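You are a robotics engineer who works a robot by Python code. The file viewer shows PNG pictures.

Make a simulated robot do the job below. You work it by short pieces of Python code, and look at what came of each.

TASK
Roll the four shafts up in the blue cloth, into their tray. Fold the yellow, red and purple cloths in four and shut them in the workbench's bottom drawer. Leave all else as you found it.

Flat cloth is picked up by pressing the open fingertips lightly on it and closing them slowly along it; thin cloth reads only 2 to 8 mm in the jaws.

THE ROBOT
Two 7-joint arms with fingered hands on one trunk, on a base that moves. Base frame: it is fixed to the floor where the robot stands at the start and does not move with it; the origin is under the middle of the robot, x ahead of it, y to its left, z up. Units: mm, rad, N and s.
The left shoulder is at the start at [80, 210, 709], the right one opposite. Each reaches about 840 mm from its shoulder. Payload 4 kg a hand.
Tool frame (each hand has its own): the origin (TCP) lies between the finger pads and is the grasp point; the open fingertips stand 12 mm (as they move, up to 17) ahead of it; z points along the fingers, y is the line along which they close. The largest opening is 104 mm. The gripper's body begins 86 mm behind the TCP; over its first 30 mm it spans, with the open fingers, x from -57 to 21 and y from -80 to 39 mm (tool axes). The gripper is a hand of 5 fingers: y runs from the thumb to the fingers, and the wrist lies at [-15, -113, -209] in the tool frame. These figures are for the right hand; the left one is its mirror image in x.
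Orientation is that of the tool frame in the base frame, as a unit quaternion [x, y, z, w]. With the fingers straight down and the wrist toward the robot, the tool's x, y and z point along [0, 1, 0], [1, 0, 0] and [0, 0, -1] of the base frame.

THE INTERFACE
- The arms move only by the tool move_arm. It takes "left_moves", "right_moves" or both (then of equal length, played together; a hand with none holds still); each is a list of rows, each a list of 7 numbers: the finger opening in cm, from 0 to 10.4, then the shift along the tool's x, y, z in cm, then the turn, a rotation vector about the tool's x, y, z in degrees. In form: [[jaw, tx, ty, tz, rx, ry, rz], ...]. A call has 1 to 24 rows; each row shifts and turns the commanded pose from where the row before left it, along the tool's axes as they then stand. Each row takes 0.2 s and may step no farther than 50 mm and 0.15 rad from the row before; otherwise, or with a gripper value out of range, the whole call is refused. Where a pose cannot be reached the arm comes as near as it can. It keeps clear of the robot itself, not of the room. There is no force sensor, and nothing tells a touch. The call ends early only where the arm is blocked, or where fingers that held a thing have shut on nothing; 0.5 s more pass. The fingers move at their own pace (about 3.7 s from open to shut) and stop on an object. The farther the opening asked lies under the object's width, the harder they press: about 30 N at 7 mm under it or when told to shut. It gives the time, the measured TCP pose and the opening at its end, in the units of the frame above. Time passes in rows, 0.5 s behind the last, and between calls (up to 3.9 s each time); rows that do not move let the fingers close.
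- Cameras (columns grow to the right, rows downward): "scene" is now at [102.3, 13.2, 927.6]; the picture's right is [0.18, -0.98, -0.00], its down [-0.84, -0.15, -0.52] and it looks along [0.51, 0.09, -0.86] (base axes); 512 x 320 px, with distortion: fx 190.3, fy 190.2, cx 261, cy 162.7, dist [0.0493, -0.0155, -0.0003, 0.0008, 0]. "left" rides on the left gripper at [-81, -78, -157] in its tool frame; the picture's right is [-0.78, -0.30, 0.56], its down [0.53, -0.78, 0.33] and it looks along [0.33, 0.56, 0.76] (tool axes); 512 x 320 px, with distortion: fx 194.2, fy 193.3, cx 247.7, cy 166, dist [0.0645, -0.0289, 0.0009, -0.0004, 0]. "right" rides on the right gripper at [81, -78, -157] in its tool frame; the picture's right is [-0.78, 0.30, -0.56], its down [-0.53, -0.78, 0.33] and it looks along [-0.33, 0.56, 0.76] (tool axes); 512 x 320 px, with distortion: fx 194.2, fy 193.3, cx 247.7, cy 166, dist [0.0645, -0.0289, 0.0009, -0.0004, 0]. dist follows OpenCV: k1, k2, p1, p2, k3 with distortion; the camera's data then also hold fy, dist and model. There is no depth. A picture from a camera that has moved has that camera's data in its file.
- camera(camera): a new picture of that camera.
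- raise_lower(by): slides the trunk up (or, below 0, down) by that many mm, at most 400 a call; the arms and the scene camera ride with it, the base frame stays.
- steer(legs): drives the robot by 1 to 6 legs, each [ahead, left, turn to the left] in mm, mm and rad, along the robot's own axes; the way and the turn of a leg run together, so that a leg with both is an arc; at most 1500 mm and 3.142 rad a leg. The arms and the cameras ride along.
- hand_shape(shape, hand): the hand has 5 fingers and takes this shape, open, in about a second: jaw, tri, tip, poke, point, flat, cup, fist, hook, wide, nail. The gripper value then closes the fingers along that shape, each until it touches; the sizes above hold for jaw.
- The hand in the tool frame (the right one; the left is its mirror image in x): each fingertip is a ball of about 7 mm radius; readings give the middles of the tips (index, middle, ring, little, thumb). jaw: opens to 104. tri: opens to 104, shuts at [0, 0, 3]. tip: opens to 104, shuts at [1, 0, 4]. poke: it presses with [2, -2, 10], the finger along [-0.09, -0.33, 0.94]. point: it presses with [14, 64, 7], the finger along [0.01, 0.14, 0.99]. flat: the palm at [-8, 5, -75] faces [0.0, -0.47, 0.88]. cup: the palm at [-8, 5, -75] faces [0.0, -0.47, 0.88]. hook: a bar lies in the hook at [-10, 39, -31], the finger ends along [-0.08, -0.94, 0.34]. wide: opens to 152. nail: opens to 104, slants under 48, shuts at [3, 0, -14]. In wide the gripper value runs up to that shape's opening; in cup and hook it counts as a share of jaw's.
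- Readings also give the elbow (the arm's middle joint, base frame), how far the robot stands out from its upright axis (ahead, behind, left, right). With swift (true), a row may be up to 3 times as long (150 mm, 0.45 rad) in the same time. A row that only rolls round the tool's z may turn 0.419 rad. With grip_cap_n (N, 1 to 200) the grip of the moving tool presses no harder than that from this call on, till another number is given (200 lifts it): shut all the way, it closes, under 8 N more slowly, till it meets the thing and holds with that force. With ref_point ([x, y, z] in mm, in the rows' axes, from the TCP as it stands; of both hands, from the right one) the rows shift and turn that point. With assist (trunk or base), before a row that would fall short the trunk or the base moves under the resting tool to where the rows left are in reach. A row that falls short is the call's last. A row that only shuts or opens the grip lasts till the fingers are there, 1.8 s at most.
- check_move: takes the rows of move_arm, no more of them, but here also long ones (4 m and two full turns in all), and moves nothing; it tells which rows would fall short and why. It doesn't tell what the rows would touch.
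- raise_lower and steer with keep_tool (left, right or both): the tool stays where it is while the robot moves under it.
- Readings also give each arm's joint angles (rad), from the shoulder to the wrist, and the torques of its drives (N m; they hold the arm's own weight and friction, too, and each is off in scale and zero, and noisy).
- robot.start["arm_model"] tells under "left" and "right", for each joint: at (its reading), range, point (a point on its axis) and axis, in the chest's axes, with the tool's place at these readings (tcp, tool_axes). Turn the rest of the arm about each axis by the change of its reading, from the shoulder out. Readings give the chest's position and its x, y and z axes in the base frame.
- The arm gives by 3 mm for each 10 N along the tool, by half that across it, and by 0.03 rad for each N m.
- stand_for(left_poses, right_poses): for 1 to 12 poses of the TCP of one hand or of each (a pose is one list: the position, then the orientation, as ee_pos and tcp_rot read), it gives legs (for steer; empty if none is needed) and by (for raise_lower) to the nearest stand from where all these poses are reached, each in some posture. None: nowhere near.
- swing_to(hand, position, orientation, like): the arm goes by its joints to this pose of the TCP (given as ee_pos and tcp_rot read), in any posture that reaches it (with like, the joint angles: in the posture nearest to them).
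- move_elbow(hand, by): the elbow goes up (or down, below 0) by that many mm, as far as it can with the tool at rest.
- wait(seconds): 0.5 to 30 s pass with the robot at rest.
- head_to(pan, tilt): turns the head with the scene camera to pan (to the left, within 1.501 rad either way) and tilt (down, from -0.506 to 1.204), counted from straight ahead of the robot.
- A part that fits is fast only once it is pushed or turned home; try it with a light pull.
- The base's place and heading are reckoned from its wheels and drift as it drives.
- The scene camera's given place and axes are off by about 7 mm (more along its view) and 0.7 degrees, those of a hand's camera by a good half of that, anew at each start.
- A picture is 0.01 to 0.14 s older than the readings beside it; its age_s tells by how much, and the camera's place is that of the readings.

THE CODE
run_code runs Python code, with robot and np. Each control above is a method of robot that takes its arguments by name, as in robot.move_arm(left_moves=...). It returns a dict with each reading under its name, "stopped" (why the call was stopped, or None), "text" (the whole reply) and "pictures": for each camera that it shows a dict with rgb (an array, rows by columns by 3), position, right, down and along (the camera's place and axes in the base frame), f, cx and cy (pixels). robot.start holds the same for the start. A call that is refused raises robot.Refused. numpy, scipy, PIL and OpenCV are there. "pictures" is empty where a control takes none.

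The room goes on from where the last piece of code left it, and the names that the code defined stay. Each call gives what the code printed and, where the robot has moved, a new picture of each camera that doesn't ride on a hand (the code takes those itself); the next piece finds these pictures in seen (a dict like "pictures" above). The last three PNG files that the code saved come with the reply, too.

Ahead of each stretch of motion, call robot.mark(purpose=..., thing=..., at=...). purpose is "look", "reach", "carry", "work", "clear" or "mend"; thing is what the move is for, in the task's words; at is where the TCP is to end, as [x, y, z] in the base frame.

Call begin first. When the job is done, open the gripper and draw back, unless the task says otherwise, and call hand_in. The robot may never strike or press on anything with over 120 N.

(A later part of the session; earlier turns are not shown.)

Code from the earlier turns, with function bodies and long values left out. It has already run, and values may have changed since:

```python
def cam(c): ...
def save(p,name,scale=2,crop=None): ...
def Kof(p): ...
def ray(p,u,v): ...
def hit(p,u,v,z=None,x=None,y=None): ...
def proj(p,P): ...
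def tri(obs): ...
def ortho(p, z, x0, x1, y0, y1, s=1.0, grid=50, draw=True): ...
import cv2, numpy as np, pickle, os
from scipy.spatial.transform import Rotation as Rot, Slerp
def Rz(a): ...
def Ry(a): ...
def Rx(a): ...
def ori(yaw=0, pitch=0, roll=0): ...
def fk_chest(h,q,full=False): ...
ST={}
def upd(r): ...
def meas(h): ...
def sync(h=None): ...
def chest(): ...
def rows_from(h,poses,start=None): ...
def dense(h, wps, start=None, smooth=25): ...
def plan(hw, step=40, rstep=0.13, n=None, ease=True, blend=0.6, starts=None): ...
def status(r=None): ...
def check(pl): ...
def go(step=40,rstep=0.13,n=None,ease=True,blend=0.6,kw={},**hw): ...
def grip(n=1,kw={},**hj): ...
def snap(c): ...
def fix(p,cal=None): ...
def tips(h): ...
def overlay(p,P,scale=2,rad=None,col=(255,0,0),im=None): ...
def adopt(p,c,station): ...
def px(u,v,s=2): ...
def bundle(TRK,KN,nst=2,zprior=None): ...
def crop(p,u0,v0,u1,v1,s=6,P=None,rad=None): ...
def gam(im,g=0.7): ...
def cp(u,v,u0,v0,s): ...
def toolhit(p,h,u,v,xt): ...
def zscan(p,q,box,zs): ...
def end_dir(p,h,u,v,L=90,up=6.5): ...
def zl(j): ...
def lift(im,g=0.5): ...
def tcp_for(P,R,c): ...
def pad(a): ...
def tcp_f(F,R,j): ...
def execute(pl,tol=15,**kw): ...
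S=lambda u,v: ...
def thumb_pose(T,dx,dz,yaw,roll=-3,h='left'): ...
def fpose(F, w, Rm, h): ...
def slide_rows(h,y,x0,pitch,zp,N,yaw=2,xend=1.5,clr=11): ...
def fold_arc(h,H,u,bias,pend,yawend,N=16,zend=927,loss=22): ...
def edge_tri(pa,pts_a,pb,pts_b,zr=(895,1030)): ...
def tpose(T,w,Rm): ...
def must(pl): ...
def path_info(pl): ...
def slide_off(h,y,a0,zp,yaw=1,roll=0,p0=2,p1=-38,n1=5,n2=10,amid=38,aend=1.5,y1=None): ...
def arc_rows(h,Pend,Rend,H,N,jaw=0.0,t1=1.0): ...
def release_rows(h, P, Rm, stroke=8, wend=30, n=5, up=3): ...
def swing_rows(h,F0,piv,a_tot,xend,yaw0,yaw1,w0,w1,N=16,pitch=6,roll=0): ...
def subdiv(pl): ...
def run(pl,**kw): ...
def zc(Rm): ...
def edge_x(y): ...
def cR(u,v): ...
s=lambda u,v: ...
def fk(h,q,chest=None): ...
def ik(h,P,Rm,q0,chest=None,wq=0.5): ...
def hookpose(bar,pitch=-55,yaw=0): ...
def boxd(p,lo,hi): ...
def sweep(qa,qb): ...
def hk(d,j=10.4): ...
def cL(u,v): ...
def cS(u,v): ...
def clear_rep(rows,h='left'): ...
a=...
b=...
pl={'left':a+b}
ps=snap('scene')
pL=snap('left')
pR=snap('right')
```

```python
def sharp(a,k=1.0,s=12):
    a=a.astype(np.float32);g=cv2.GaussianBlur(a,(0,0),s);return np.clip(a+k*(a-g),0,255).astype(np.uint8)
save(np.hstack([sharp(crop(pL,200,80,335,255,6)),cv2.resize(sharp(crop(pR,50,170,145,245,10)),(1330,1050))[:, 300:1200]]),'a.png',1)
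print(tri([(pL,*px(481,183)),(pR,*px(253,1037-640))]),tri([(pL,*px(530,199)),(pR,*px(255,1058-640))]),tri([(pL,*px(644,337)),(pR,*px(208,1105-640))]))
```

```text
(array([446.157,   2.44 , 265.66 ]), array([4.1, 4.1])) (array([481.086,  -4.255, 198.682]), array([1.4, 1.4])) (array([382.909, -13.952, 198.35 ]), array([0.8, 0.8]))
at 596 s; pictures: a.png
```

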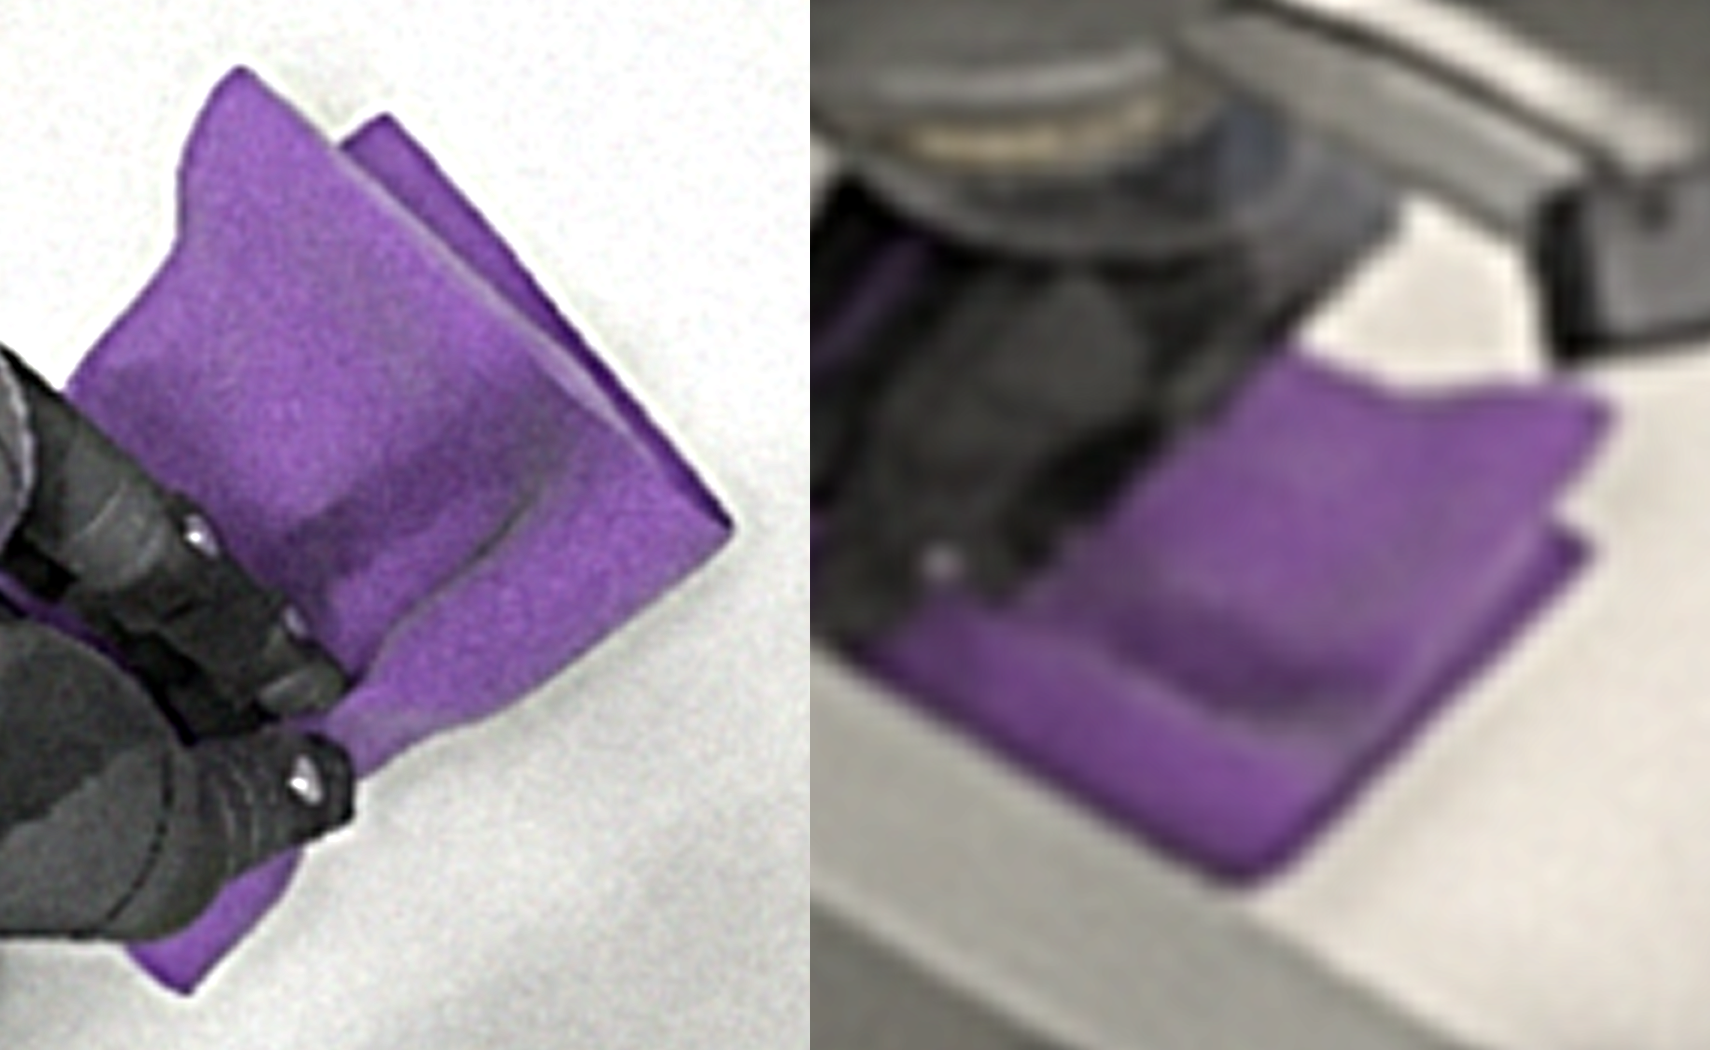

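```python
up=[(np.array((x,58,z),float),ori(0,p),0.0) for x,z,p in [(392,224,8),(402,250,2),(418,280,-5),(440,307,-12),(465,326,-20),(490,334,-28),(510,335,-33),(521,335,-36)]]
lay=[(np.array((x,58,z),float),ori(0,p),0.0) for x,z,p in [(515,330,-35),(499,323,-29),(481,318,-23),(462,313,-17),(442,308,-11),(422,299,-5),(403,286,1),(386,269,6),(372,250,11),(361,231,15),(353,218,17),(348,212,18)]]
clear_rep(up+lay)
robot.mark(purpose='mend',thing='purple cloth',at=[348,58,212])
run({'left':up+lay})
ps=snap('scene');pL=snap('left');pR=snap('right')
save(np.vstack([pL['rgb'],pR['rgb']]),'c.png',2)
save(np.hstack([ortho(p,197,300,520,-70,170,s=2.3,grid=20) for p in (ps,pL,pR)]),'b.png',1)
print(ST['left_joint angles'],ST['left_elbow'])
```

```text
[392, 58, 224] 0 68 113 | [402, 58, 250] 0 66 105 | [418, 58, 280] 0 70 84 | [440, 58, 307] 0 76 56 | [465, 58, 326] 0 73 32 | [490, 58, 334] 0 66 19 | [510, 58, 335] 0 65 16 | [521, 58, 335] 0 67 14 | [515, 58, 330] 0 63 20 | [499, 58, 323] 0 64 27 | [481, 58, 318] 0 69 34 | [462, 58, 313] 0 75 42 | [442, 58, 308] 0 82 53 | [422, 58, 299] 0 85 68 | [403, 58, 286] 0 86 84 | [386, 58, 269] 0 82 100 | [372, 58, 250] 0 78 107 | [361, 58, 231] 0 74 112 | [353, 58, 218] 0 70 119 | [348, 58, 212] 0 67 124 | 
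20 rows; every row is in reach
left fingertips at the last pose, as now bent (base frame): [[353.0, 55.0, 205.0], [353.0, 70.0, 205.0], [346.0, 86.0, 215.0], [354.0, 101.0, 223.0], [339.0, 60.0, 211.0]]
t=600.0 | L [348.   59.1 212.3] w=0.0 err [0.  1.1 0.3] 0.3deg | R [ 170.4 -168.7  604.2] w=40.0 err [ 0.1 -0.1  0.2] 0.0deg 
[-0.197, 0.466, -0.295, 0.562, -0.037, -0.712, 0.504] [58.0, 175.0, 588.0]
at 600 s; pictures: scene, c.png, b.png
```

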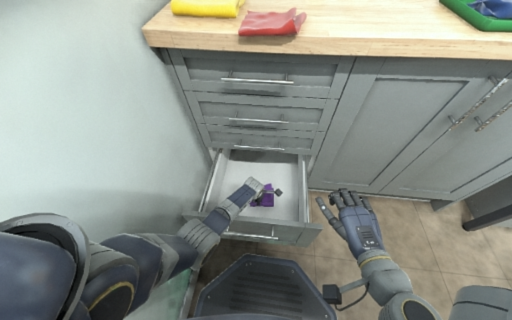

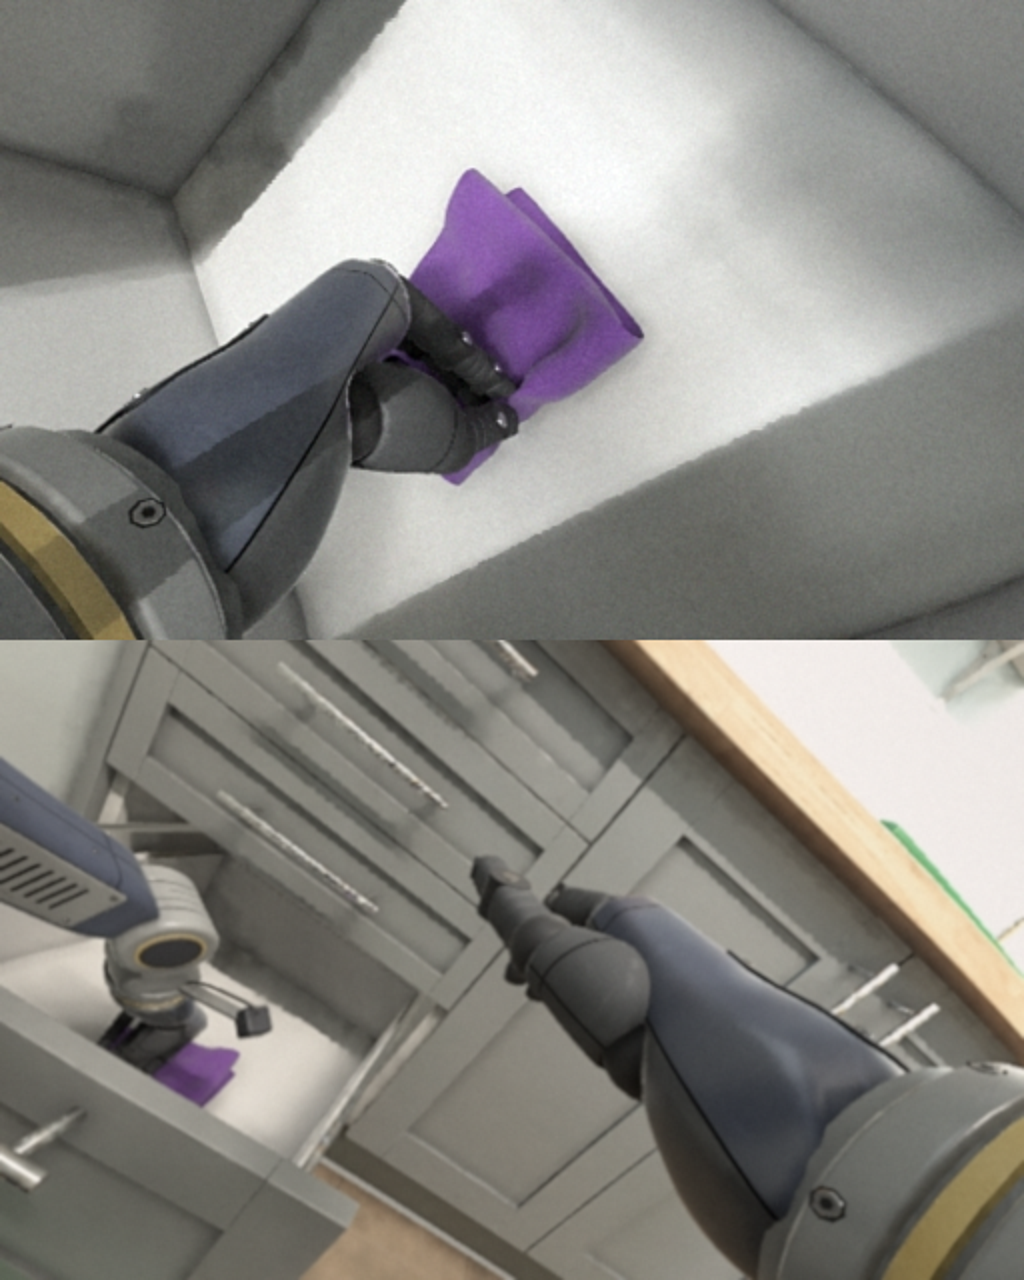

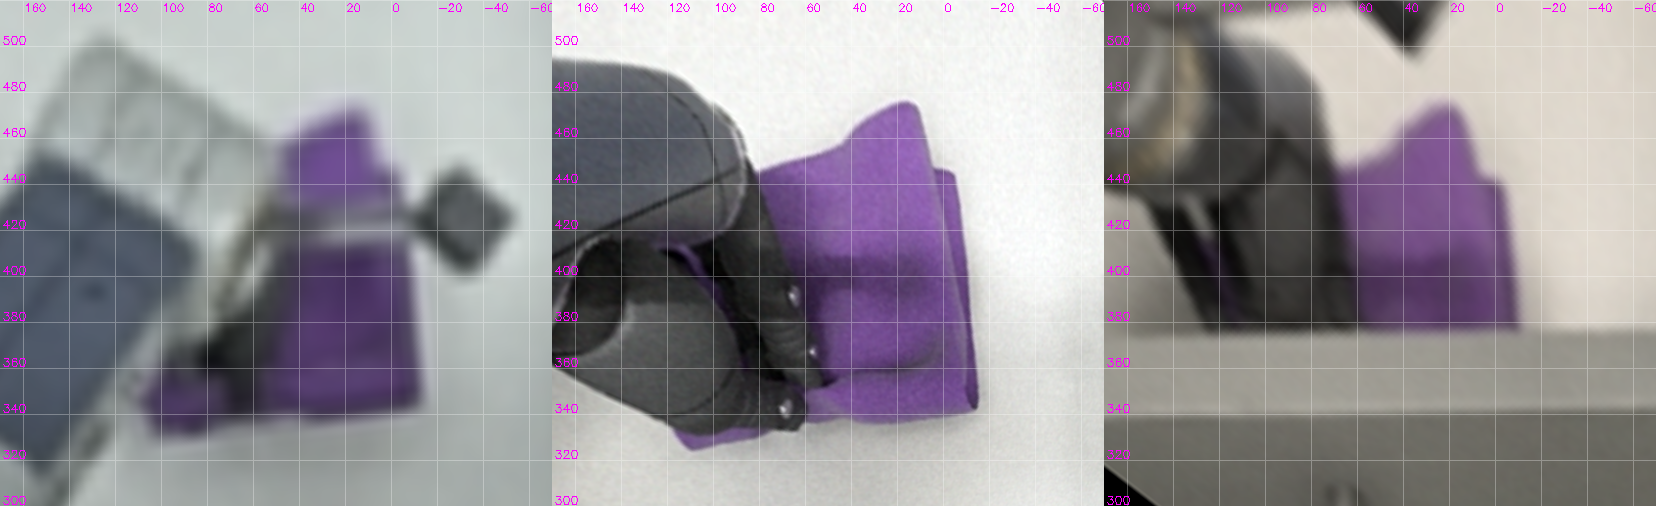

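```python
up=[(np.array((x,58,z),float),ori(0,p),0.0) for x,z,p in [(354,224,16),(368,252,11),(390,282,3),(418,308,-6),(448,328,-15),(474,338,-24),(486,340,-27)]]
robot.mark(purpose='mend',thing='purple cloth',at=[486,58,340])
run({'left':up})
ps=snap('scene');pL=snap('left');pR=snap('right')
save(np.hstack([sharp(crop(pL,215,165,385,290,6)),cv2.resize(sharp(crop(pR,75,145,165,220,10)),(900,750))]),'a.png',1)
```

```text
10 rows; every row is in reach
left fingertips at the last pose, as now bent (base frame): [[495.0, 54.0, 339.0], [495.0, 69.0, 339.0], [483.0, 85.0, 341.0], [483.0, 100.0, 352.0], [482.0, 59.0, 334.0]]
t=602.5 | L [486.2  58.1 340.6] w=0.0 err [0.2 0.1 0.6] 0.3deg | R [ 170.5 -168.7  604.2] w=40.0 err [ 0.2 -0.1  0.2] 0.0deg
at 604 s; pictures: scene, a.png
```

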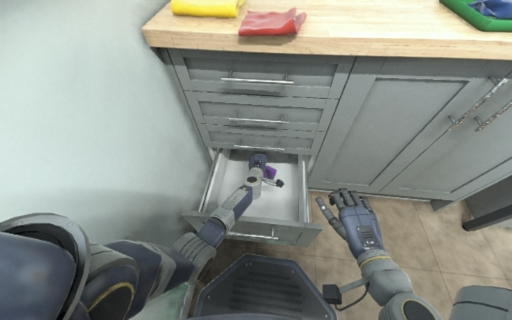

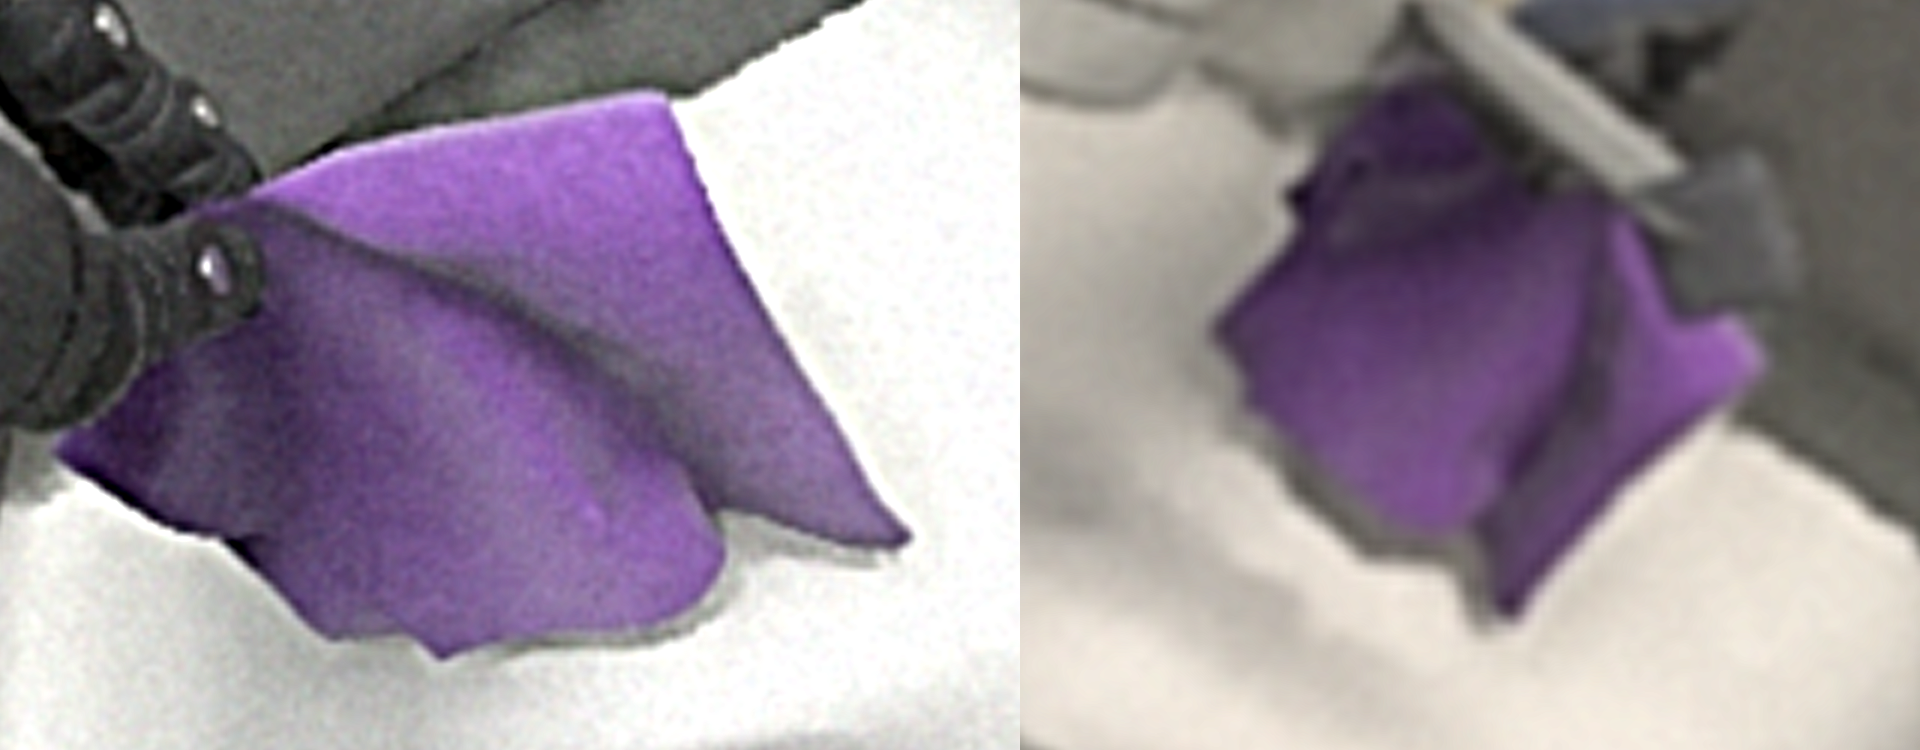

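```python
def cL(u,v): return (215+(u+.5)/6-.5,165+(v+.5)/6-.5)
def cR(u,v): return (75+(u-1020+.5)/10-.5,145+(v+.5)/10-.5)
A_,r1=tri([(pL,*cL(662,92)),(pR,*cR(1760,358))]);B_,r2=tri([(pL,*cL(910,540)),(pR,*cR(1510,615))])
print(A_,r1,B_,r2,np.linalg.norm(A_-B_))
print('left corners',tri([(pL,*cL(442,658)),(pR,*cR(1247,402))]),tri([(pL,*cL(330,637)),(pR,*cR(1213,330))]))
lay=[(np.array((x,58,z),float),ori(0,p),0.0) for x,z,p in [(504,336,-32),(516,332,-35),(511,327,-34),(497,322,-29),(480,318,-24),(462,315,-19)]]
run({'left':lay})
ps=snap('scene');pL=snap('left');pR=snap('right')
save(np.hstack([sharp(crop(pL,215,150,385,275,6)),cv2.resize(sharp(crop(pR,70,150,160,225,10)),(900,750))]),'a.png',1)
```

```text
[463.366 -12.395 335.668] [1.6 1.6] [469.974   3.867 210.809] [2.7 2.7] 126.0867906804038
left corners (array([487.229, 102.385, 204.483]), array([0.9, 0.9])) (array([497.686, 125.837, 210.204]), array([0.5, 0.5]))
6 rows; every row is in reach
left fingertips at the last pose, as now bent (base frame): [[470.0, 54.0, 313.0], [471.0, 69.0, 313.0], [459.0, 85.0, 316.0], [460.0, 100.0, 327.0], [457.0, 59.0, 310.0]]
t=605.9 | L [462.1  58.2 315.4] w=0.0 err [0.1 0.2 0.4] 0.5deg | R [ 170.5 -168.8  604.2] w=40.0 err [ 0.2 -0.2  0.2] 0.0deg
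at 608 s; pictures: scene, a.png
```

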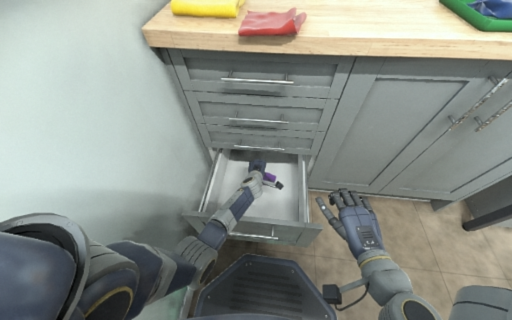

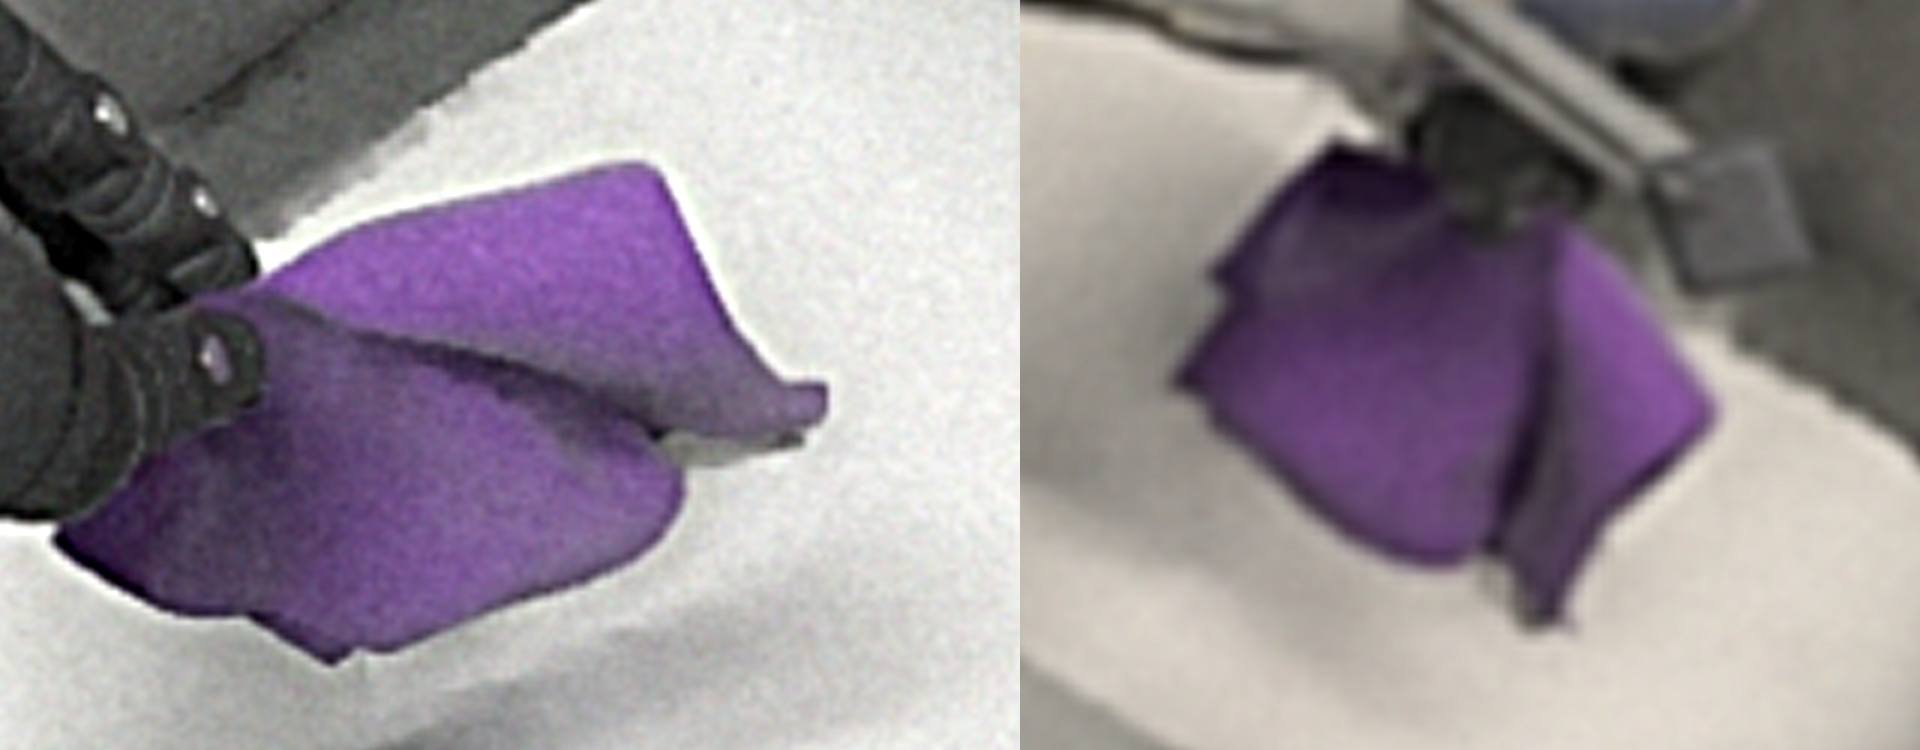

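```python
back=[(np.array((x,58,z),float),ori(0,p),0.0) for x,z,p in [(458,326,-15),(446,338,-9),(428,344,-2),(406,346,5),(386,345,12),(372,342,17),(368,338,20)]]
lay=[(np.array((x,58,z),float),ori(0,p),0.0) for x,z,p in [(376,329,20),(392,320,20),(409,308,18),(425,293,15),(440,274,12),(452,254,9),(461,234,6),(467,220,4),(471,213,3)]]
_c=list(ST['chest position'])
for dz in (0,-45):
    ST['chest position']=[_c[0],_c[1],_c[2]+dz];print(dz);clear_rep(back+lay)
ST['chest position']=_c
```

```text
0
[458, 58, 326] 0 85 32 | [446, 58, 338] 0 104 26 | [428, 58, 344] 0 119 31 | [406, 58, 346] 0 129 43 | [386, 58, 345] 0 135 47 | [372, 58, 342] 0 137 51 | [368, 58, 338] 0 138 49 | [376, 58, 329] 0 136 44 | [392, 58, 320] 0 138 32 | [409, 58, 308] 0 137 26 | [425, 58, 293] 0 133 27 | [440, 58, 274] 0 130 32 | [452, 58, 254] 0 129 45 | [461, 58, 234] 6 125 58 | [467, 58, 220] 16 112 67 | [471, 58, 213] 22 106 70 | 
-45
[458, 58, 326] 0 69 32 | [446, 58, 338] 0 87 26 | [428, 58, 344] 0 100 31 | [406, 58, 346] 0 109 43 | [386, 58, 345] 0 114 47 | [372, 58, 342] 0 115 51 | [368, 58, 338] 0 115 49 | [376, 58, 329] 0 112 44 | [392, 58, 320] 0 111 32 | [409, 58, 308] 0 109 26 | [425, 58, 293] 0 104 27 | [440, 58, 274] 0 98 32 | [452, 58, 254] 0 92 45 | [461, 58, 234] 0 86 58 | [467, 58, 220] 0 84 67 | [471, 58, 213] 0 87 70 |
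at 608 s; pictures: none, as the robot has not moved
```

```python
robot.mark(purpose='mend',thing='purple cloth',at=[471,58,213])
run({'left':back})
upd(robot.raise_lower(by=-45,keep_tool='left'));sync();status()
ps=snap('scene');pL=snap('left');pR=snap('right')
save(np.vstack([pL['rgb'],pR['rgb']]),'c.png',2)
```

```text
7 rows; every row is in reach
left fingertips at the last pose, as now bent (base frame): [[373.0, 54.0, 331.0], [374.0, 69.0, 331.0], [366.0, 85.0, 341.0], [374.0, 100.0, 349.0], [361.0, 59.0, 338.0]]
t=609.3 | L [367.4  58.8 338.7] w=0.0 err [-0.6  0.8  0.7] 0.5deg | R [ 170.5 -168.7  604.2] w=40.0 err [ 0.2 -0.1  0.2] 0.0deg 
t=611.1 | L [368.   59.1 338.6] w=0.0 err [0. 0. 0.] 0.0deg | R [ 170.5 -168.7  559.8] w=40.0 err [0. 0. 0.] 0.0deg
at 611 s; pictures: scene, c.png
```

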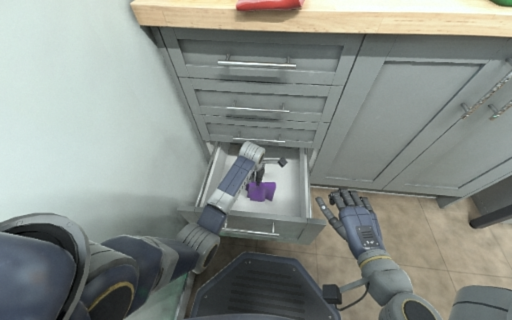

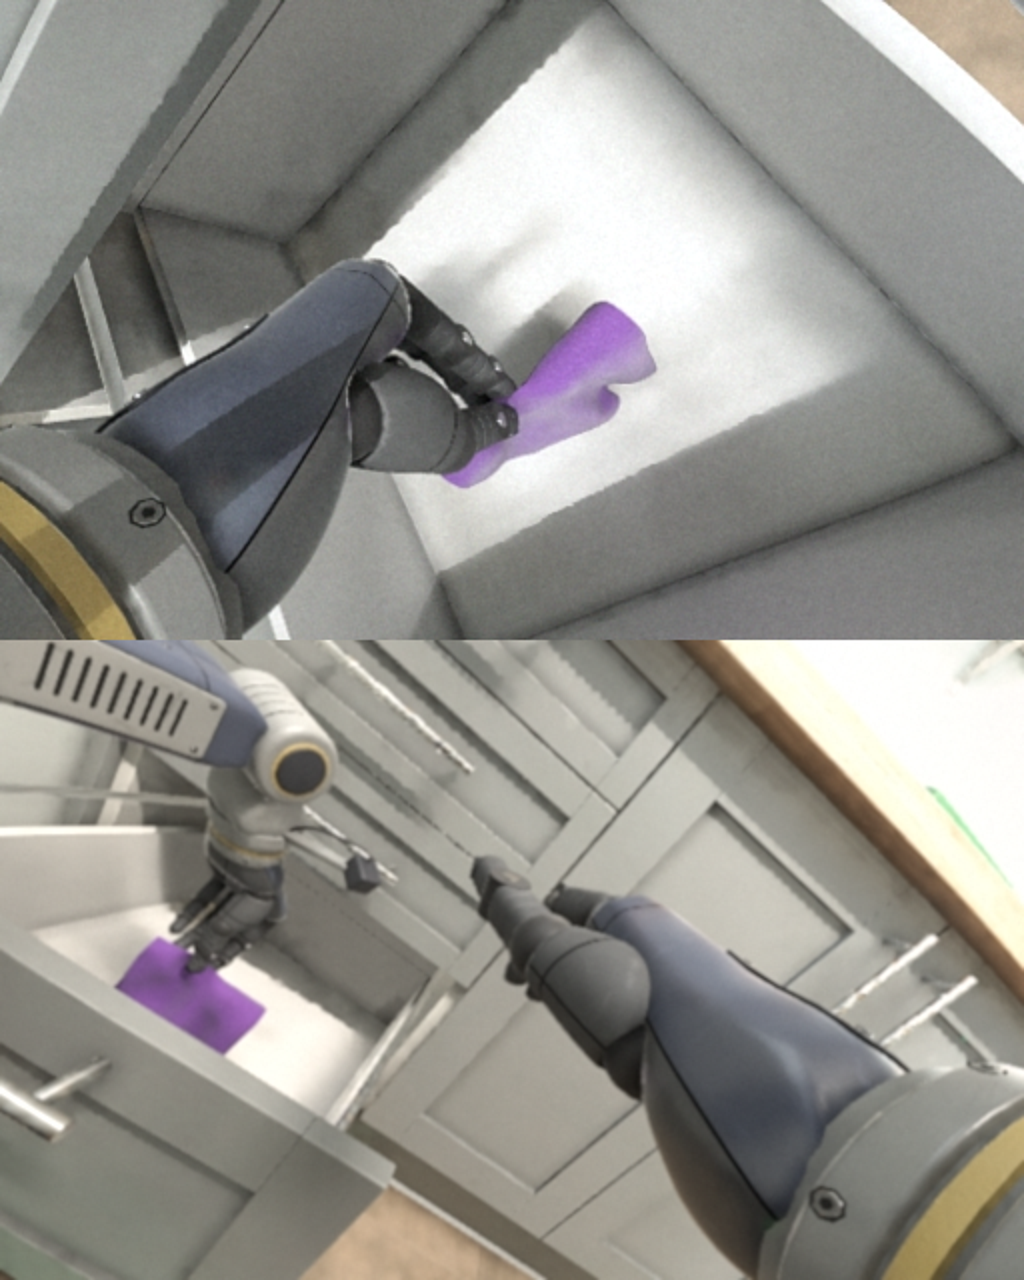

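```python
lay=[(np.array((x,58,z),float),ori(0,p),0.0) for x,z,p in [(360,331,22),(366,324,22),(381,319,21),(399,312,19),(417,301,17),(434,286,14),(449,267,11),(461,246,8),(470,226,5),(476,215,4),(479,213,3)]]
clear_rep(lay)
run({'left':lay})
ps=snap('scene');pL=snap('left');pR=snap('right')
save(np.vstack([pL['rgb'],pR['rgb']]),'c.png',2)
save(np.hstack([ortho(p,199,320,540,-70,170,s=2.3,grid=20) for p in (ps,pL,pR)]),'b.png',1)
print(ST['left_joint angles'],ST['left_elbow'])
```

```text
[360, 58, 331] 0 112 54 | [366, 58, 324] 0 110 51 | [381, 58, 319] 0 109 40 | [399, 58, 312] 0 108 32 | [417, 58, 301] 0 107 25 | [434, 58, 286] 0 103 26 | [449, 58, 267] 0 99 32 | [461, 58, 246] 0 94 46 | [470, 58, 226] 0 91 58 | [476, 58, 215] 0 98 62 | [479, 58, 213] 0 100 64 | 
11 rows; every row is in reach
left fingertips at the last pose, as now bent (base frame): [[486.0, 54.0, 207.0], [486.0, 69.0, 207.0], [476.0, 85.0, 215.0], [482.0, 100.0, 225.0], [472.0, 59.0, 210.0]]
t=614.0 | L [479.1  57.4 212.6] w=0.0 err [ 0.1 -0.6 -0.4] 0.4deg | R [ 170.5 -168.6  559.8] w=40.0 err [0.  0.1 0. ] 0.0deg 
[-0.253, 0.805, -0.197, 0.106, -0.257, -0.367, 0.651] [139.0, 146.0, 597.0]
at 614 s; pictures: scene, c.png, b.png
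```

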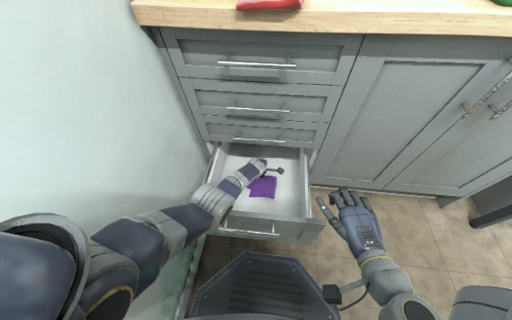

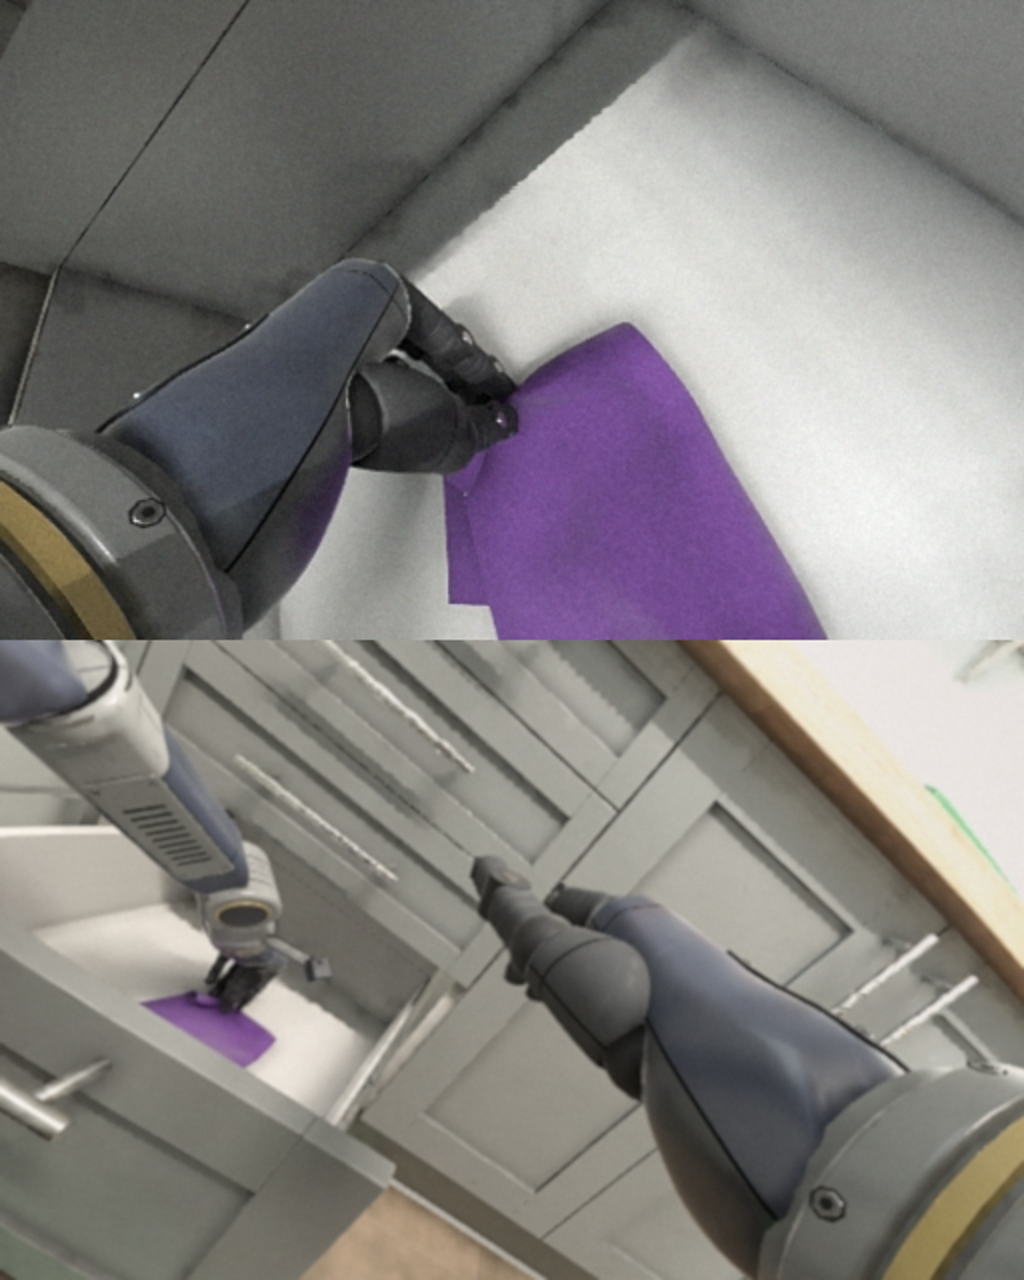

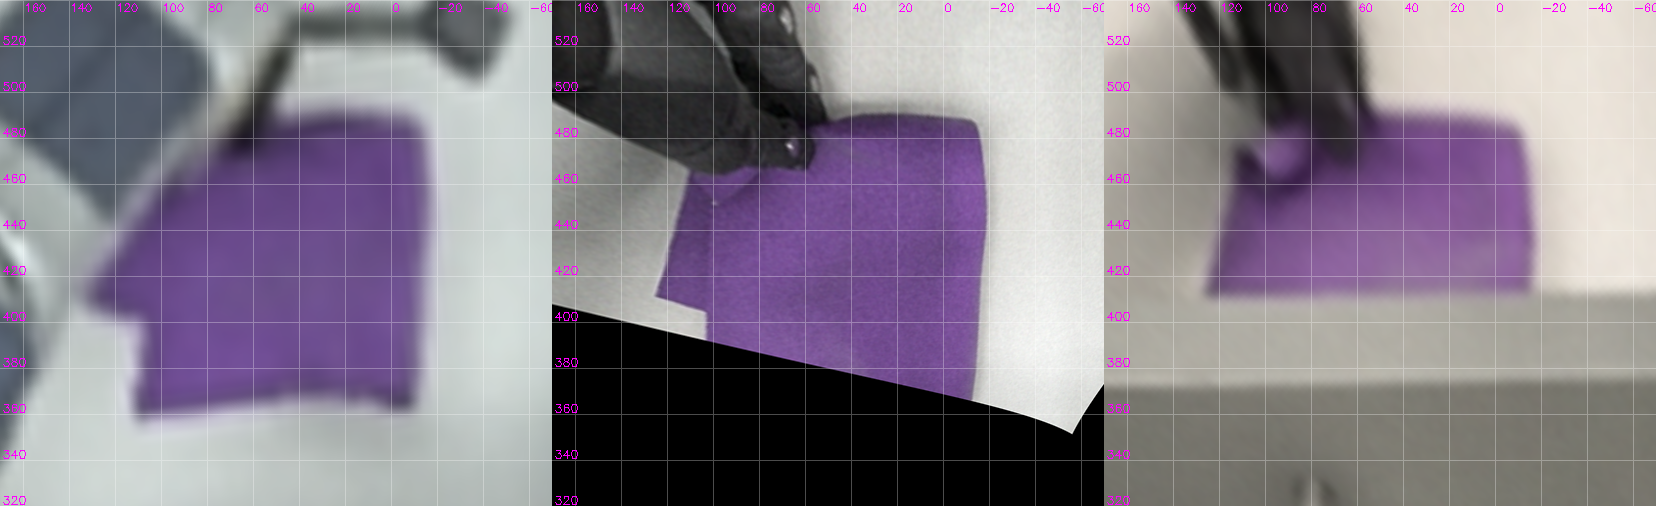

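```python
save(np.hstack([sharp(crop(pL,195,190,295,320,7)),cv2.resize(sharp(crop(pR,60,155,145,220,14)),(1190,910))]),'a.png',1)
```

```text
at 614 s; pictures: a.png
```

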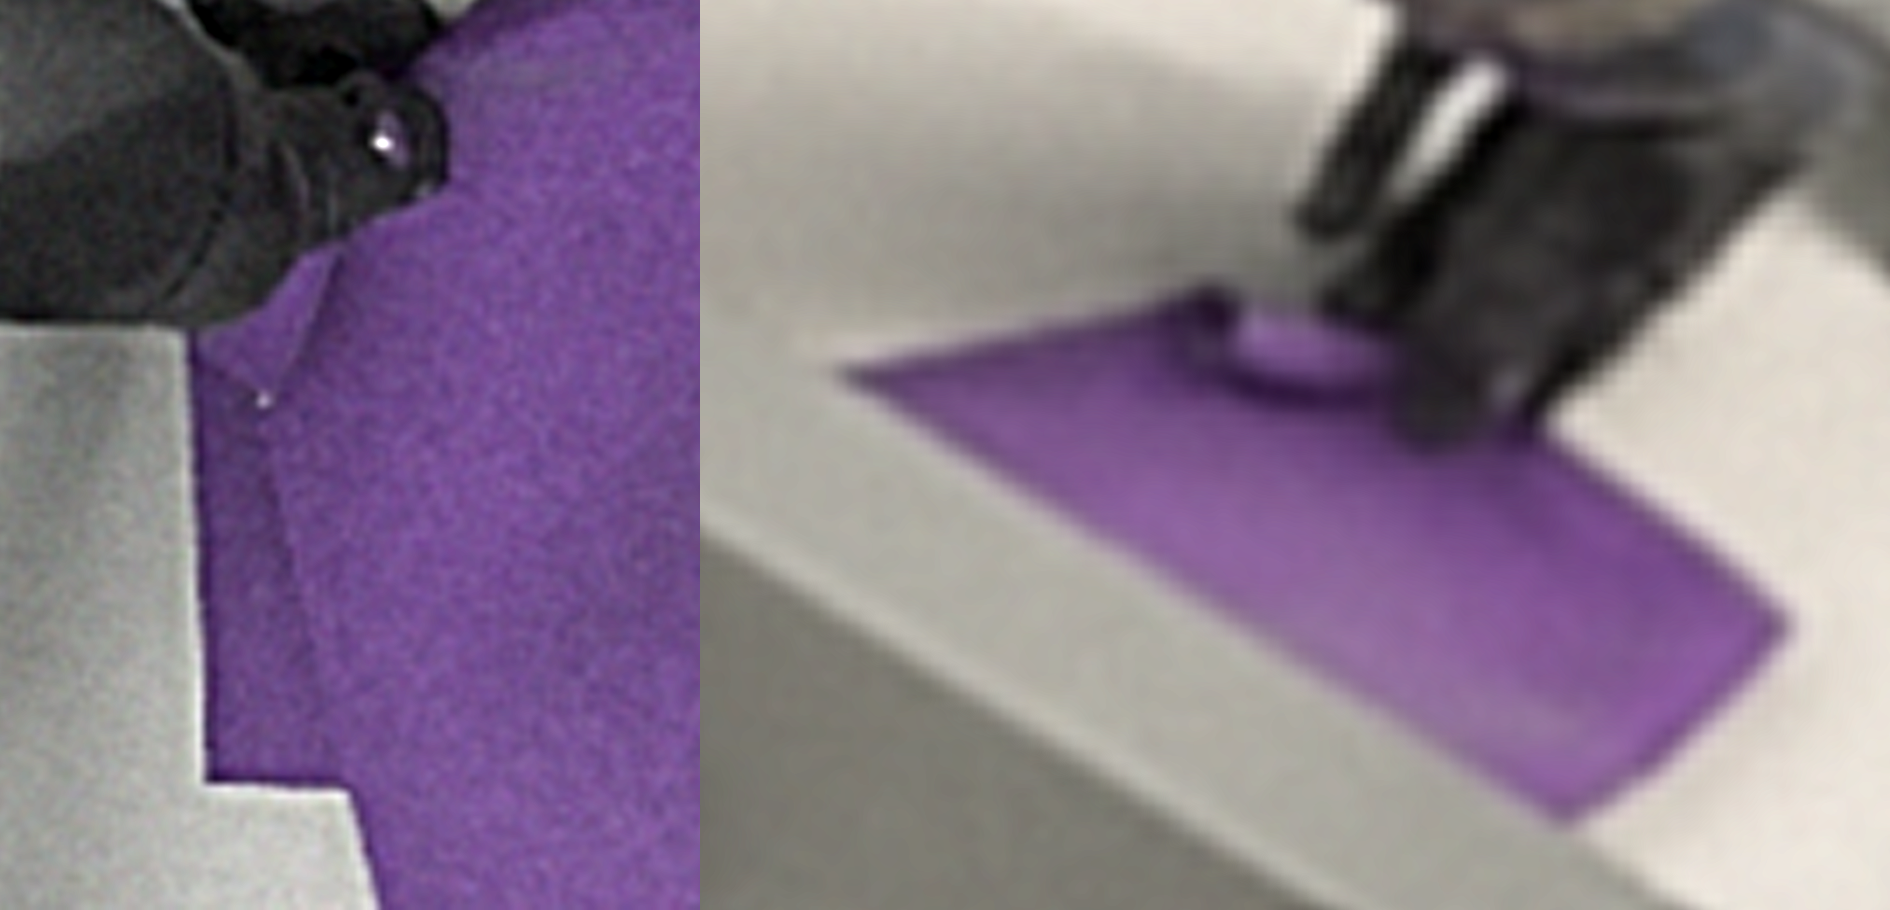

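```python
def cam_at(p,h,P,Rm):
    P0,R0_=np.array(ST[h+'_ee_pos']),Rot.from_quat(ST[h+'_tcp_rot']).as_matrix()
    q=dict(p);T=Rm@R0_.T
    q['position']=np.array(P)+T@(np.array(p['position'])-P0)
    for k in ('right','down','along'): q[k]=T@np.array(p[k])
    return q
qL=cam_at(pL,'left',(486.2,58.1,340.6),ori(0,-27));qR=dict(pR);qR['position']=np.array(pR['position'])+[0,0,44.4]
def cL(u,v): return (215+(u+.5)/6-.5,165+(v+.5)/6-.5)
def cR(u,v): return (75+(u-1020+.5)/10-.5,145+(v+.5)/10-.5)
print('check',tri([(qL,*cL(442,658)),(qR,*cR(1247,402))]))
print('notch',tri([(qL,*cL(225,540)),(qR,*cR(1287,195))]))
print('fold left',tri([(qL,*cL(55,455)),(qR,*cR(1385,85))]))
for a_ in [(330,637),(442,658),(225,540)]:
    for b_ in [(1213,330),(1247,402),(1287,195)]:
        X,r=tri([(qL,*cL(*a_)),(qR,*cR(*b_))]);print(a_,b_,np.round(X),r[0])
```

```text
check (array([489.833, 103.343, 201.346]), array([1.4, 1.4]))
notch (array([504.394, 127.591, 253.185]), array([4.3, 4.3]))
fold left (array([479.256, 109.28 , 322.729]), array([2.7, 2.7]))
(330, 637) (1213, 330) [501. 127. 207.] 0.1
(330, 637) (1247, 402) [485. 108. 218.] 11.2
(330, 637) (1287, 195) [452.  91. 293.] 15.5
(442, 658) (1213, 330) [482. 107. 219.] 12.4
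(442, 658) (1247, 402) [490. 103. 201.] 1.4
(442, 658) (1287, 195) [422.  66. 321.] 23.1
(225, 540) (1213, 330) [518. 139. 210.] 16.2
(225, 540) (1247, 402) [471.  98. 254.] 25.2
(225, 540) (1287, 195) [504. 128. 253.] 4.3
at 614 s; pictures: none, as the robot has not moved
```

```python
rows=[(np.array((x,58,z),float),ori(0,p),w) for x,z,p,w in [(481,214,2,1.2),(484,216,0,2.2),(487,220,-2,3.2),(486,232,-3,3.8),(476,256,-3,4.0),(458,284,-2,4.2),(438,305,0,4.4)]]
clear_rep(rows)
robot.mark(purpose='clear',thing='purple cloth',at=[438,58,305])
run({'left':rows})
ps=snap('scene');pL=snap('left');pR=snap('right')
save(np.vstack([pL['rgb'],pR['rgb']]),'c.png',2)
save(np.hstack([ortho(p,199,320,540,-70,170,s=2.3,grid=20) for p in (ps,pL,pR)]),'b.png',1)
```

```text
[481, 58, 214] 0 97 65 | [484, 58, 216] 0 91 67 | [487, 58, 220] 0 85 69 | [486, 58, 232] 0 78 64 | [476, 58, 256] 0 73 55 | [458, 58, 284] 0 77 48 | [438, 58, 305] 0 85 46 | 
7 rows; every row is in reach
left fingertips at the last pose, as now bent (base frame): [[445.0, 54.0, 300.0], [446.0, 69.0, 300.0], [435.0, 85.0, 307.0], [440.0, 100.0, 317.0], [431.0, 59.0, 302.0]]
t=615.9 | L [437.8  58.4 304.5] w=42.5 err [-0.2  0.4 -0.5] 0.4deg | R [ 170.5 -168.6  559.7] w=40.0 err [ 0.   0.1 -0.1] 0.0deg
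at 616 s; pictures: scene, c.png, b.png
```

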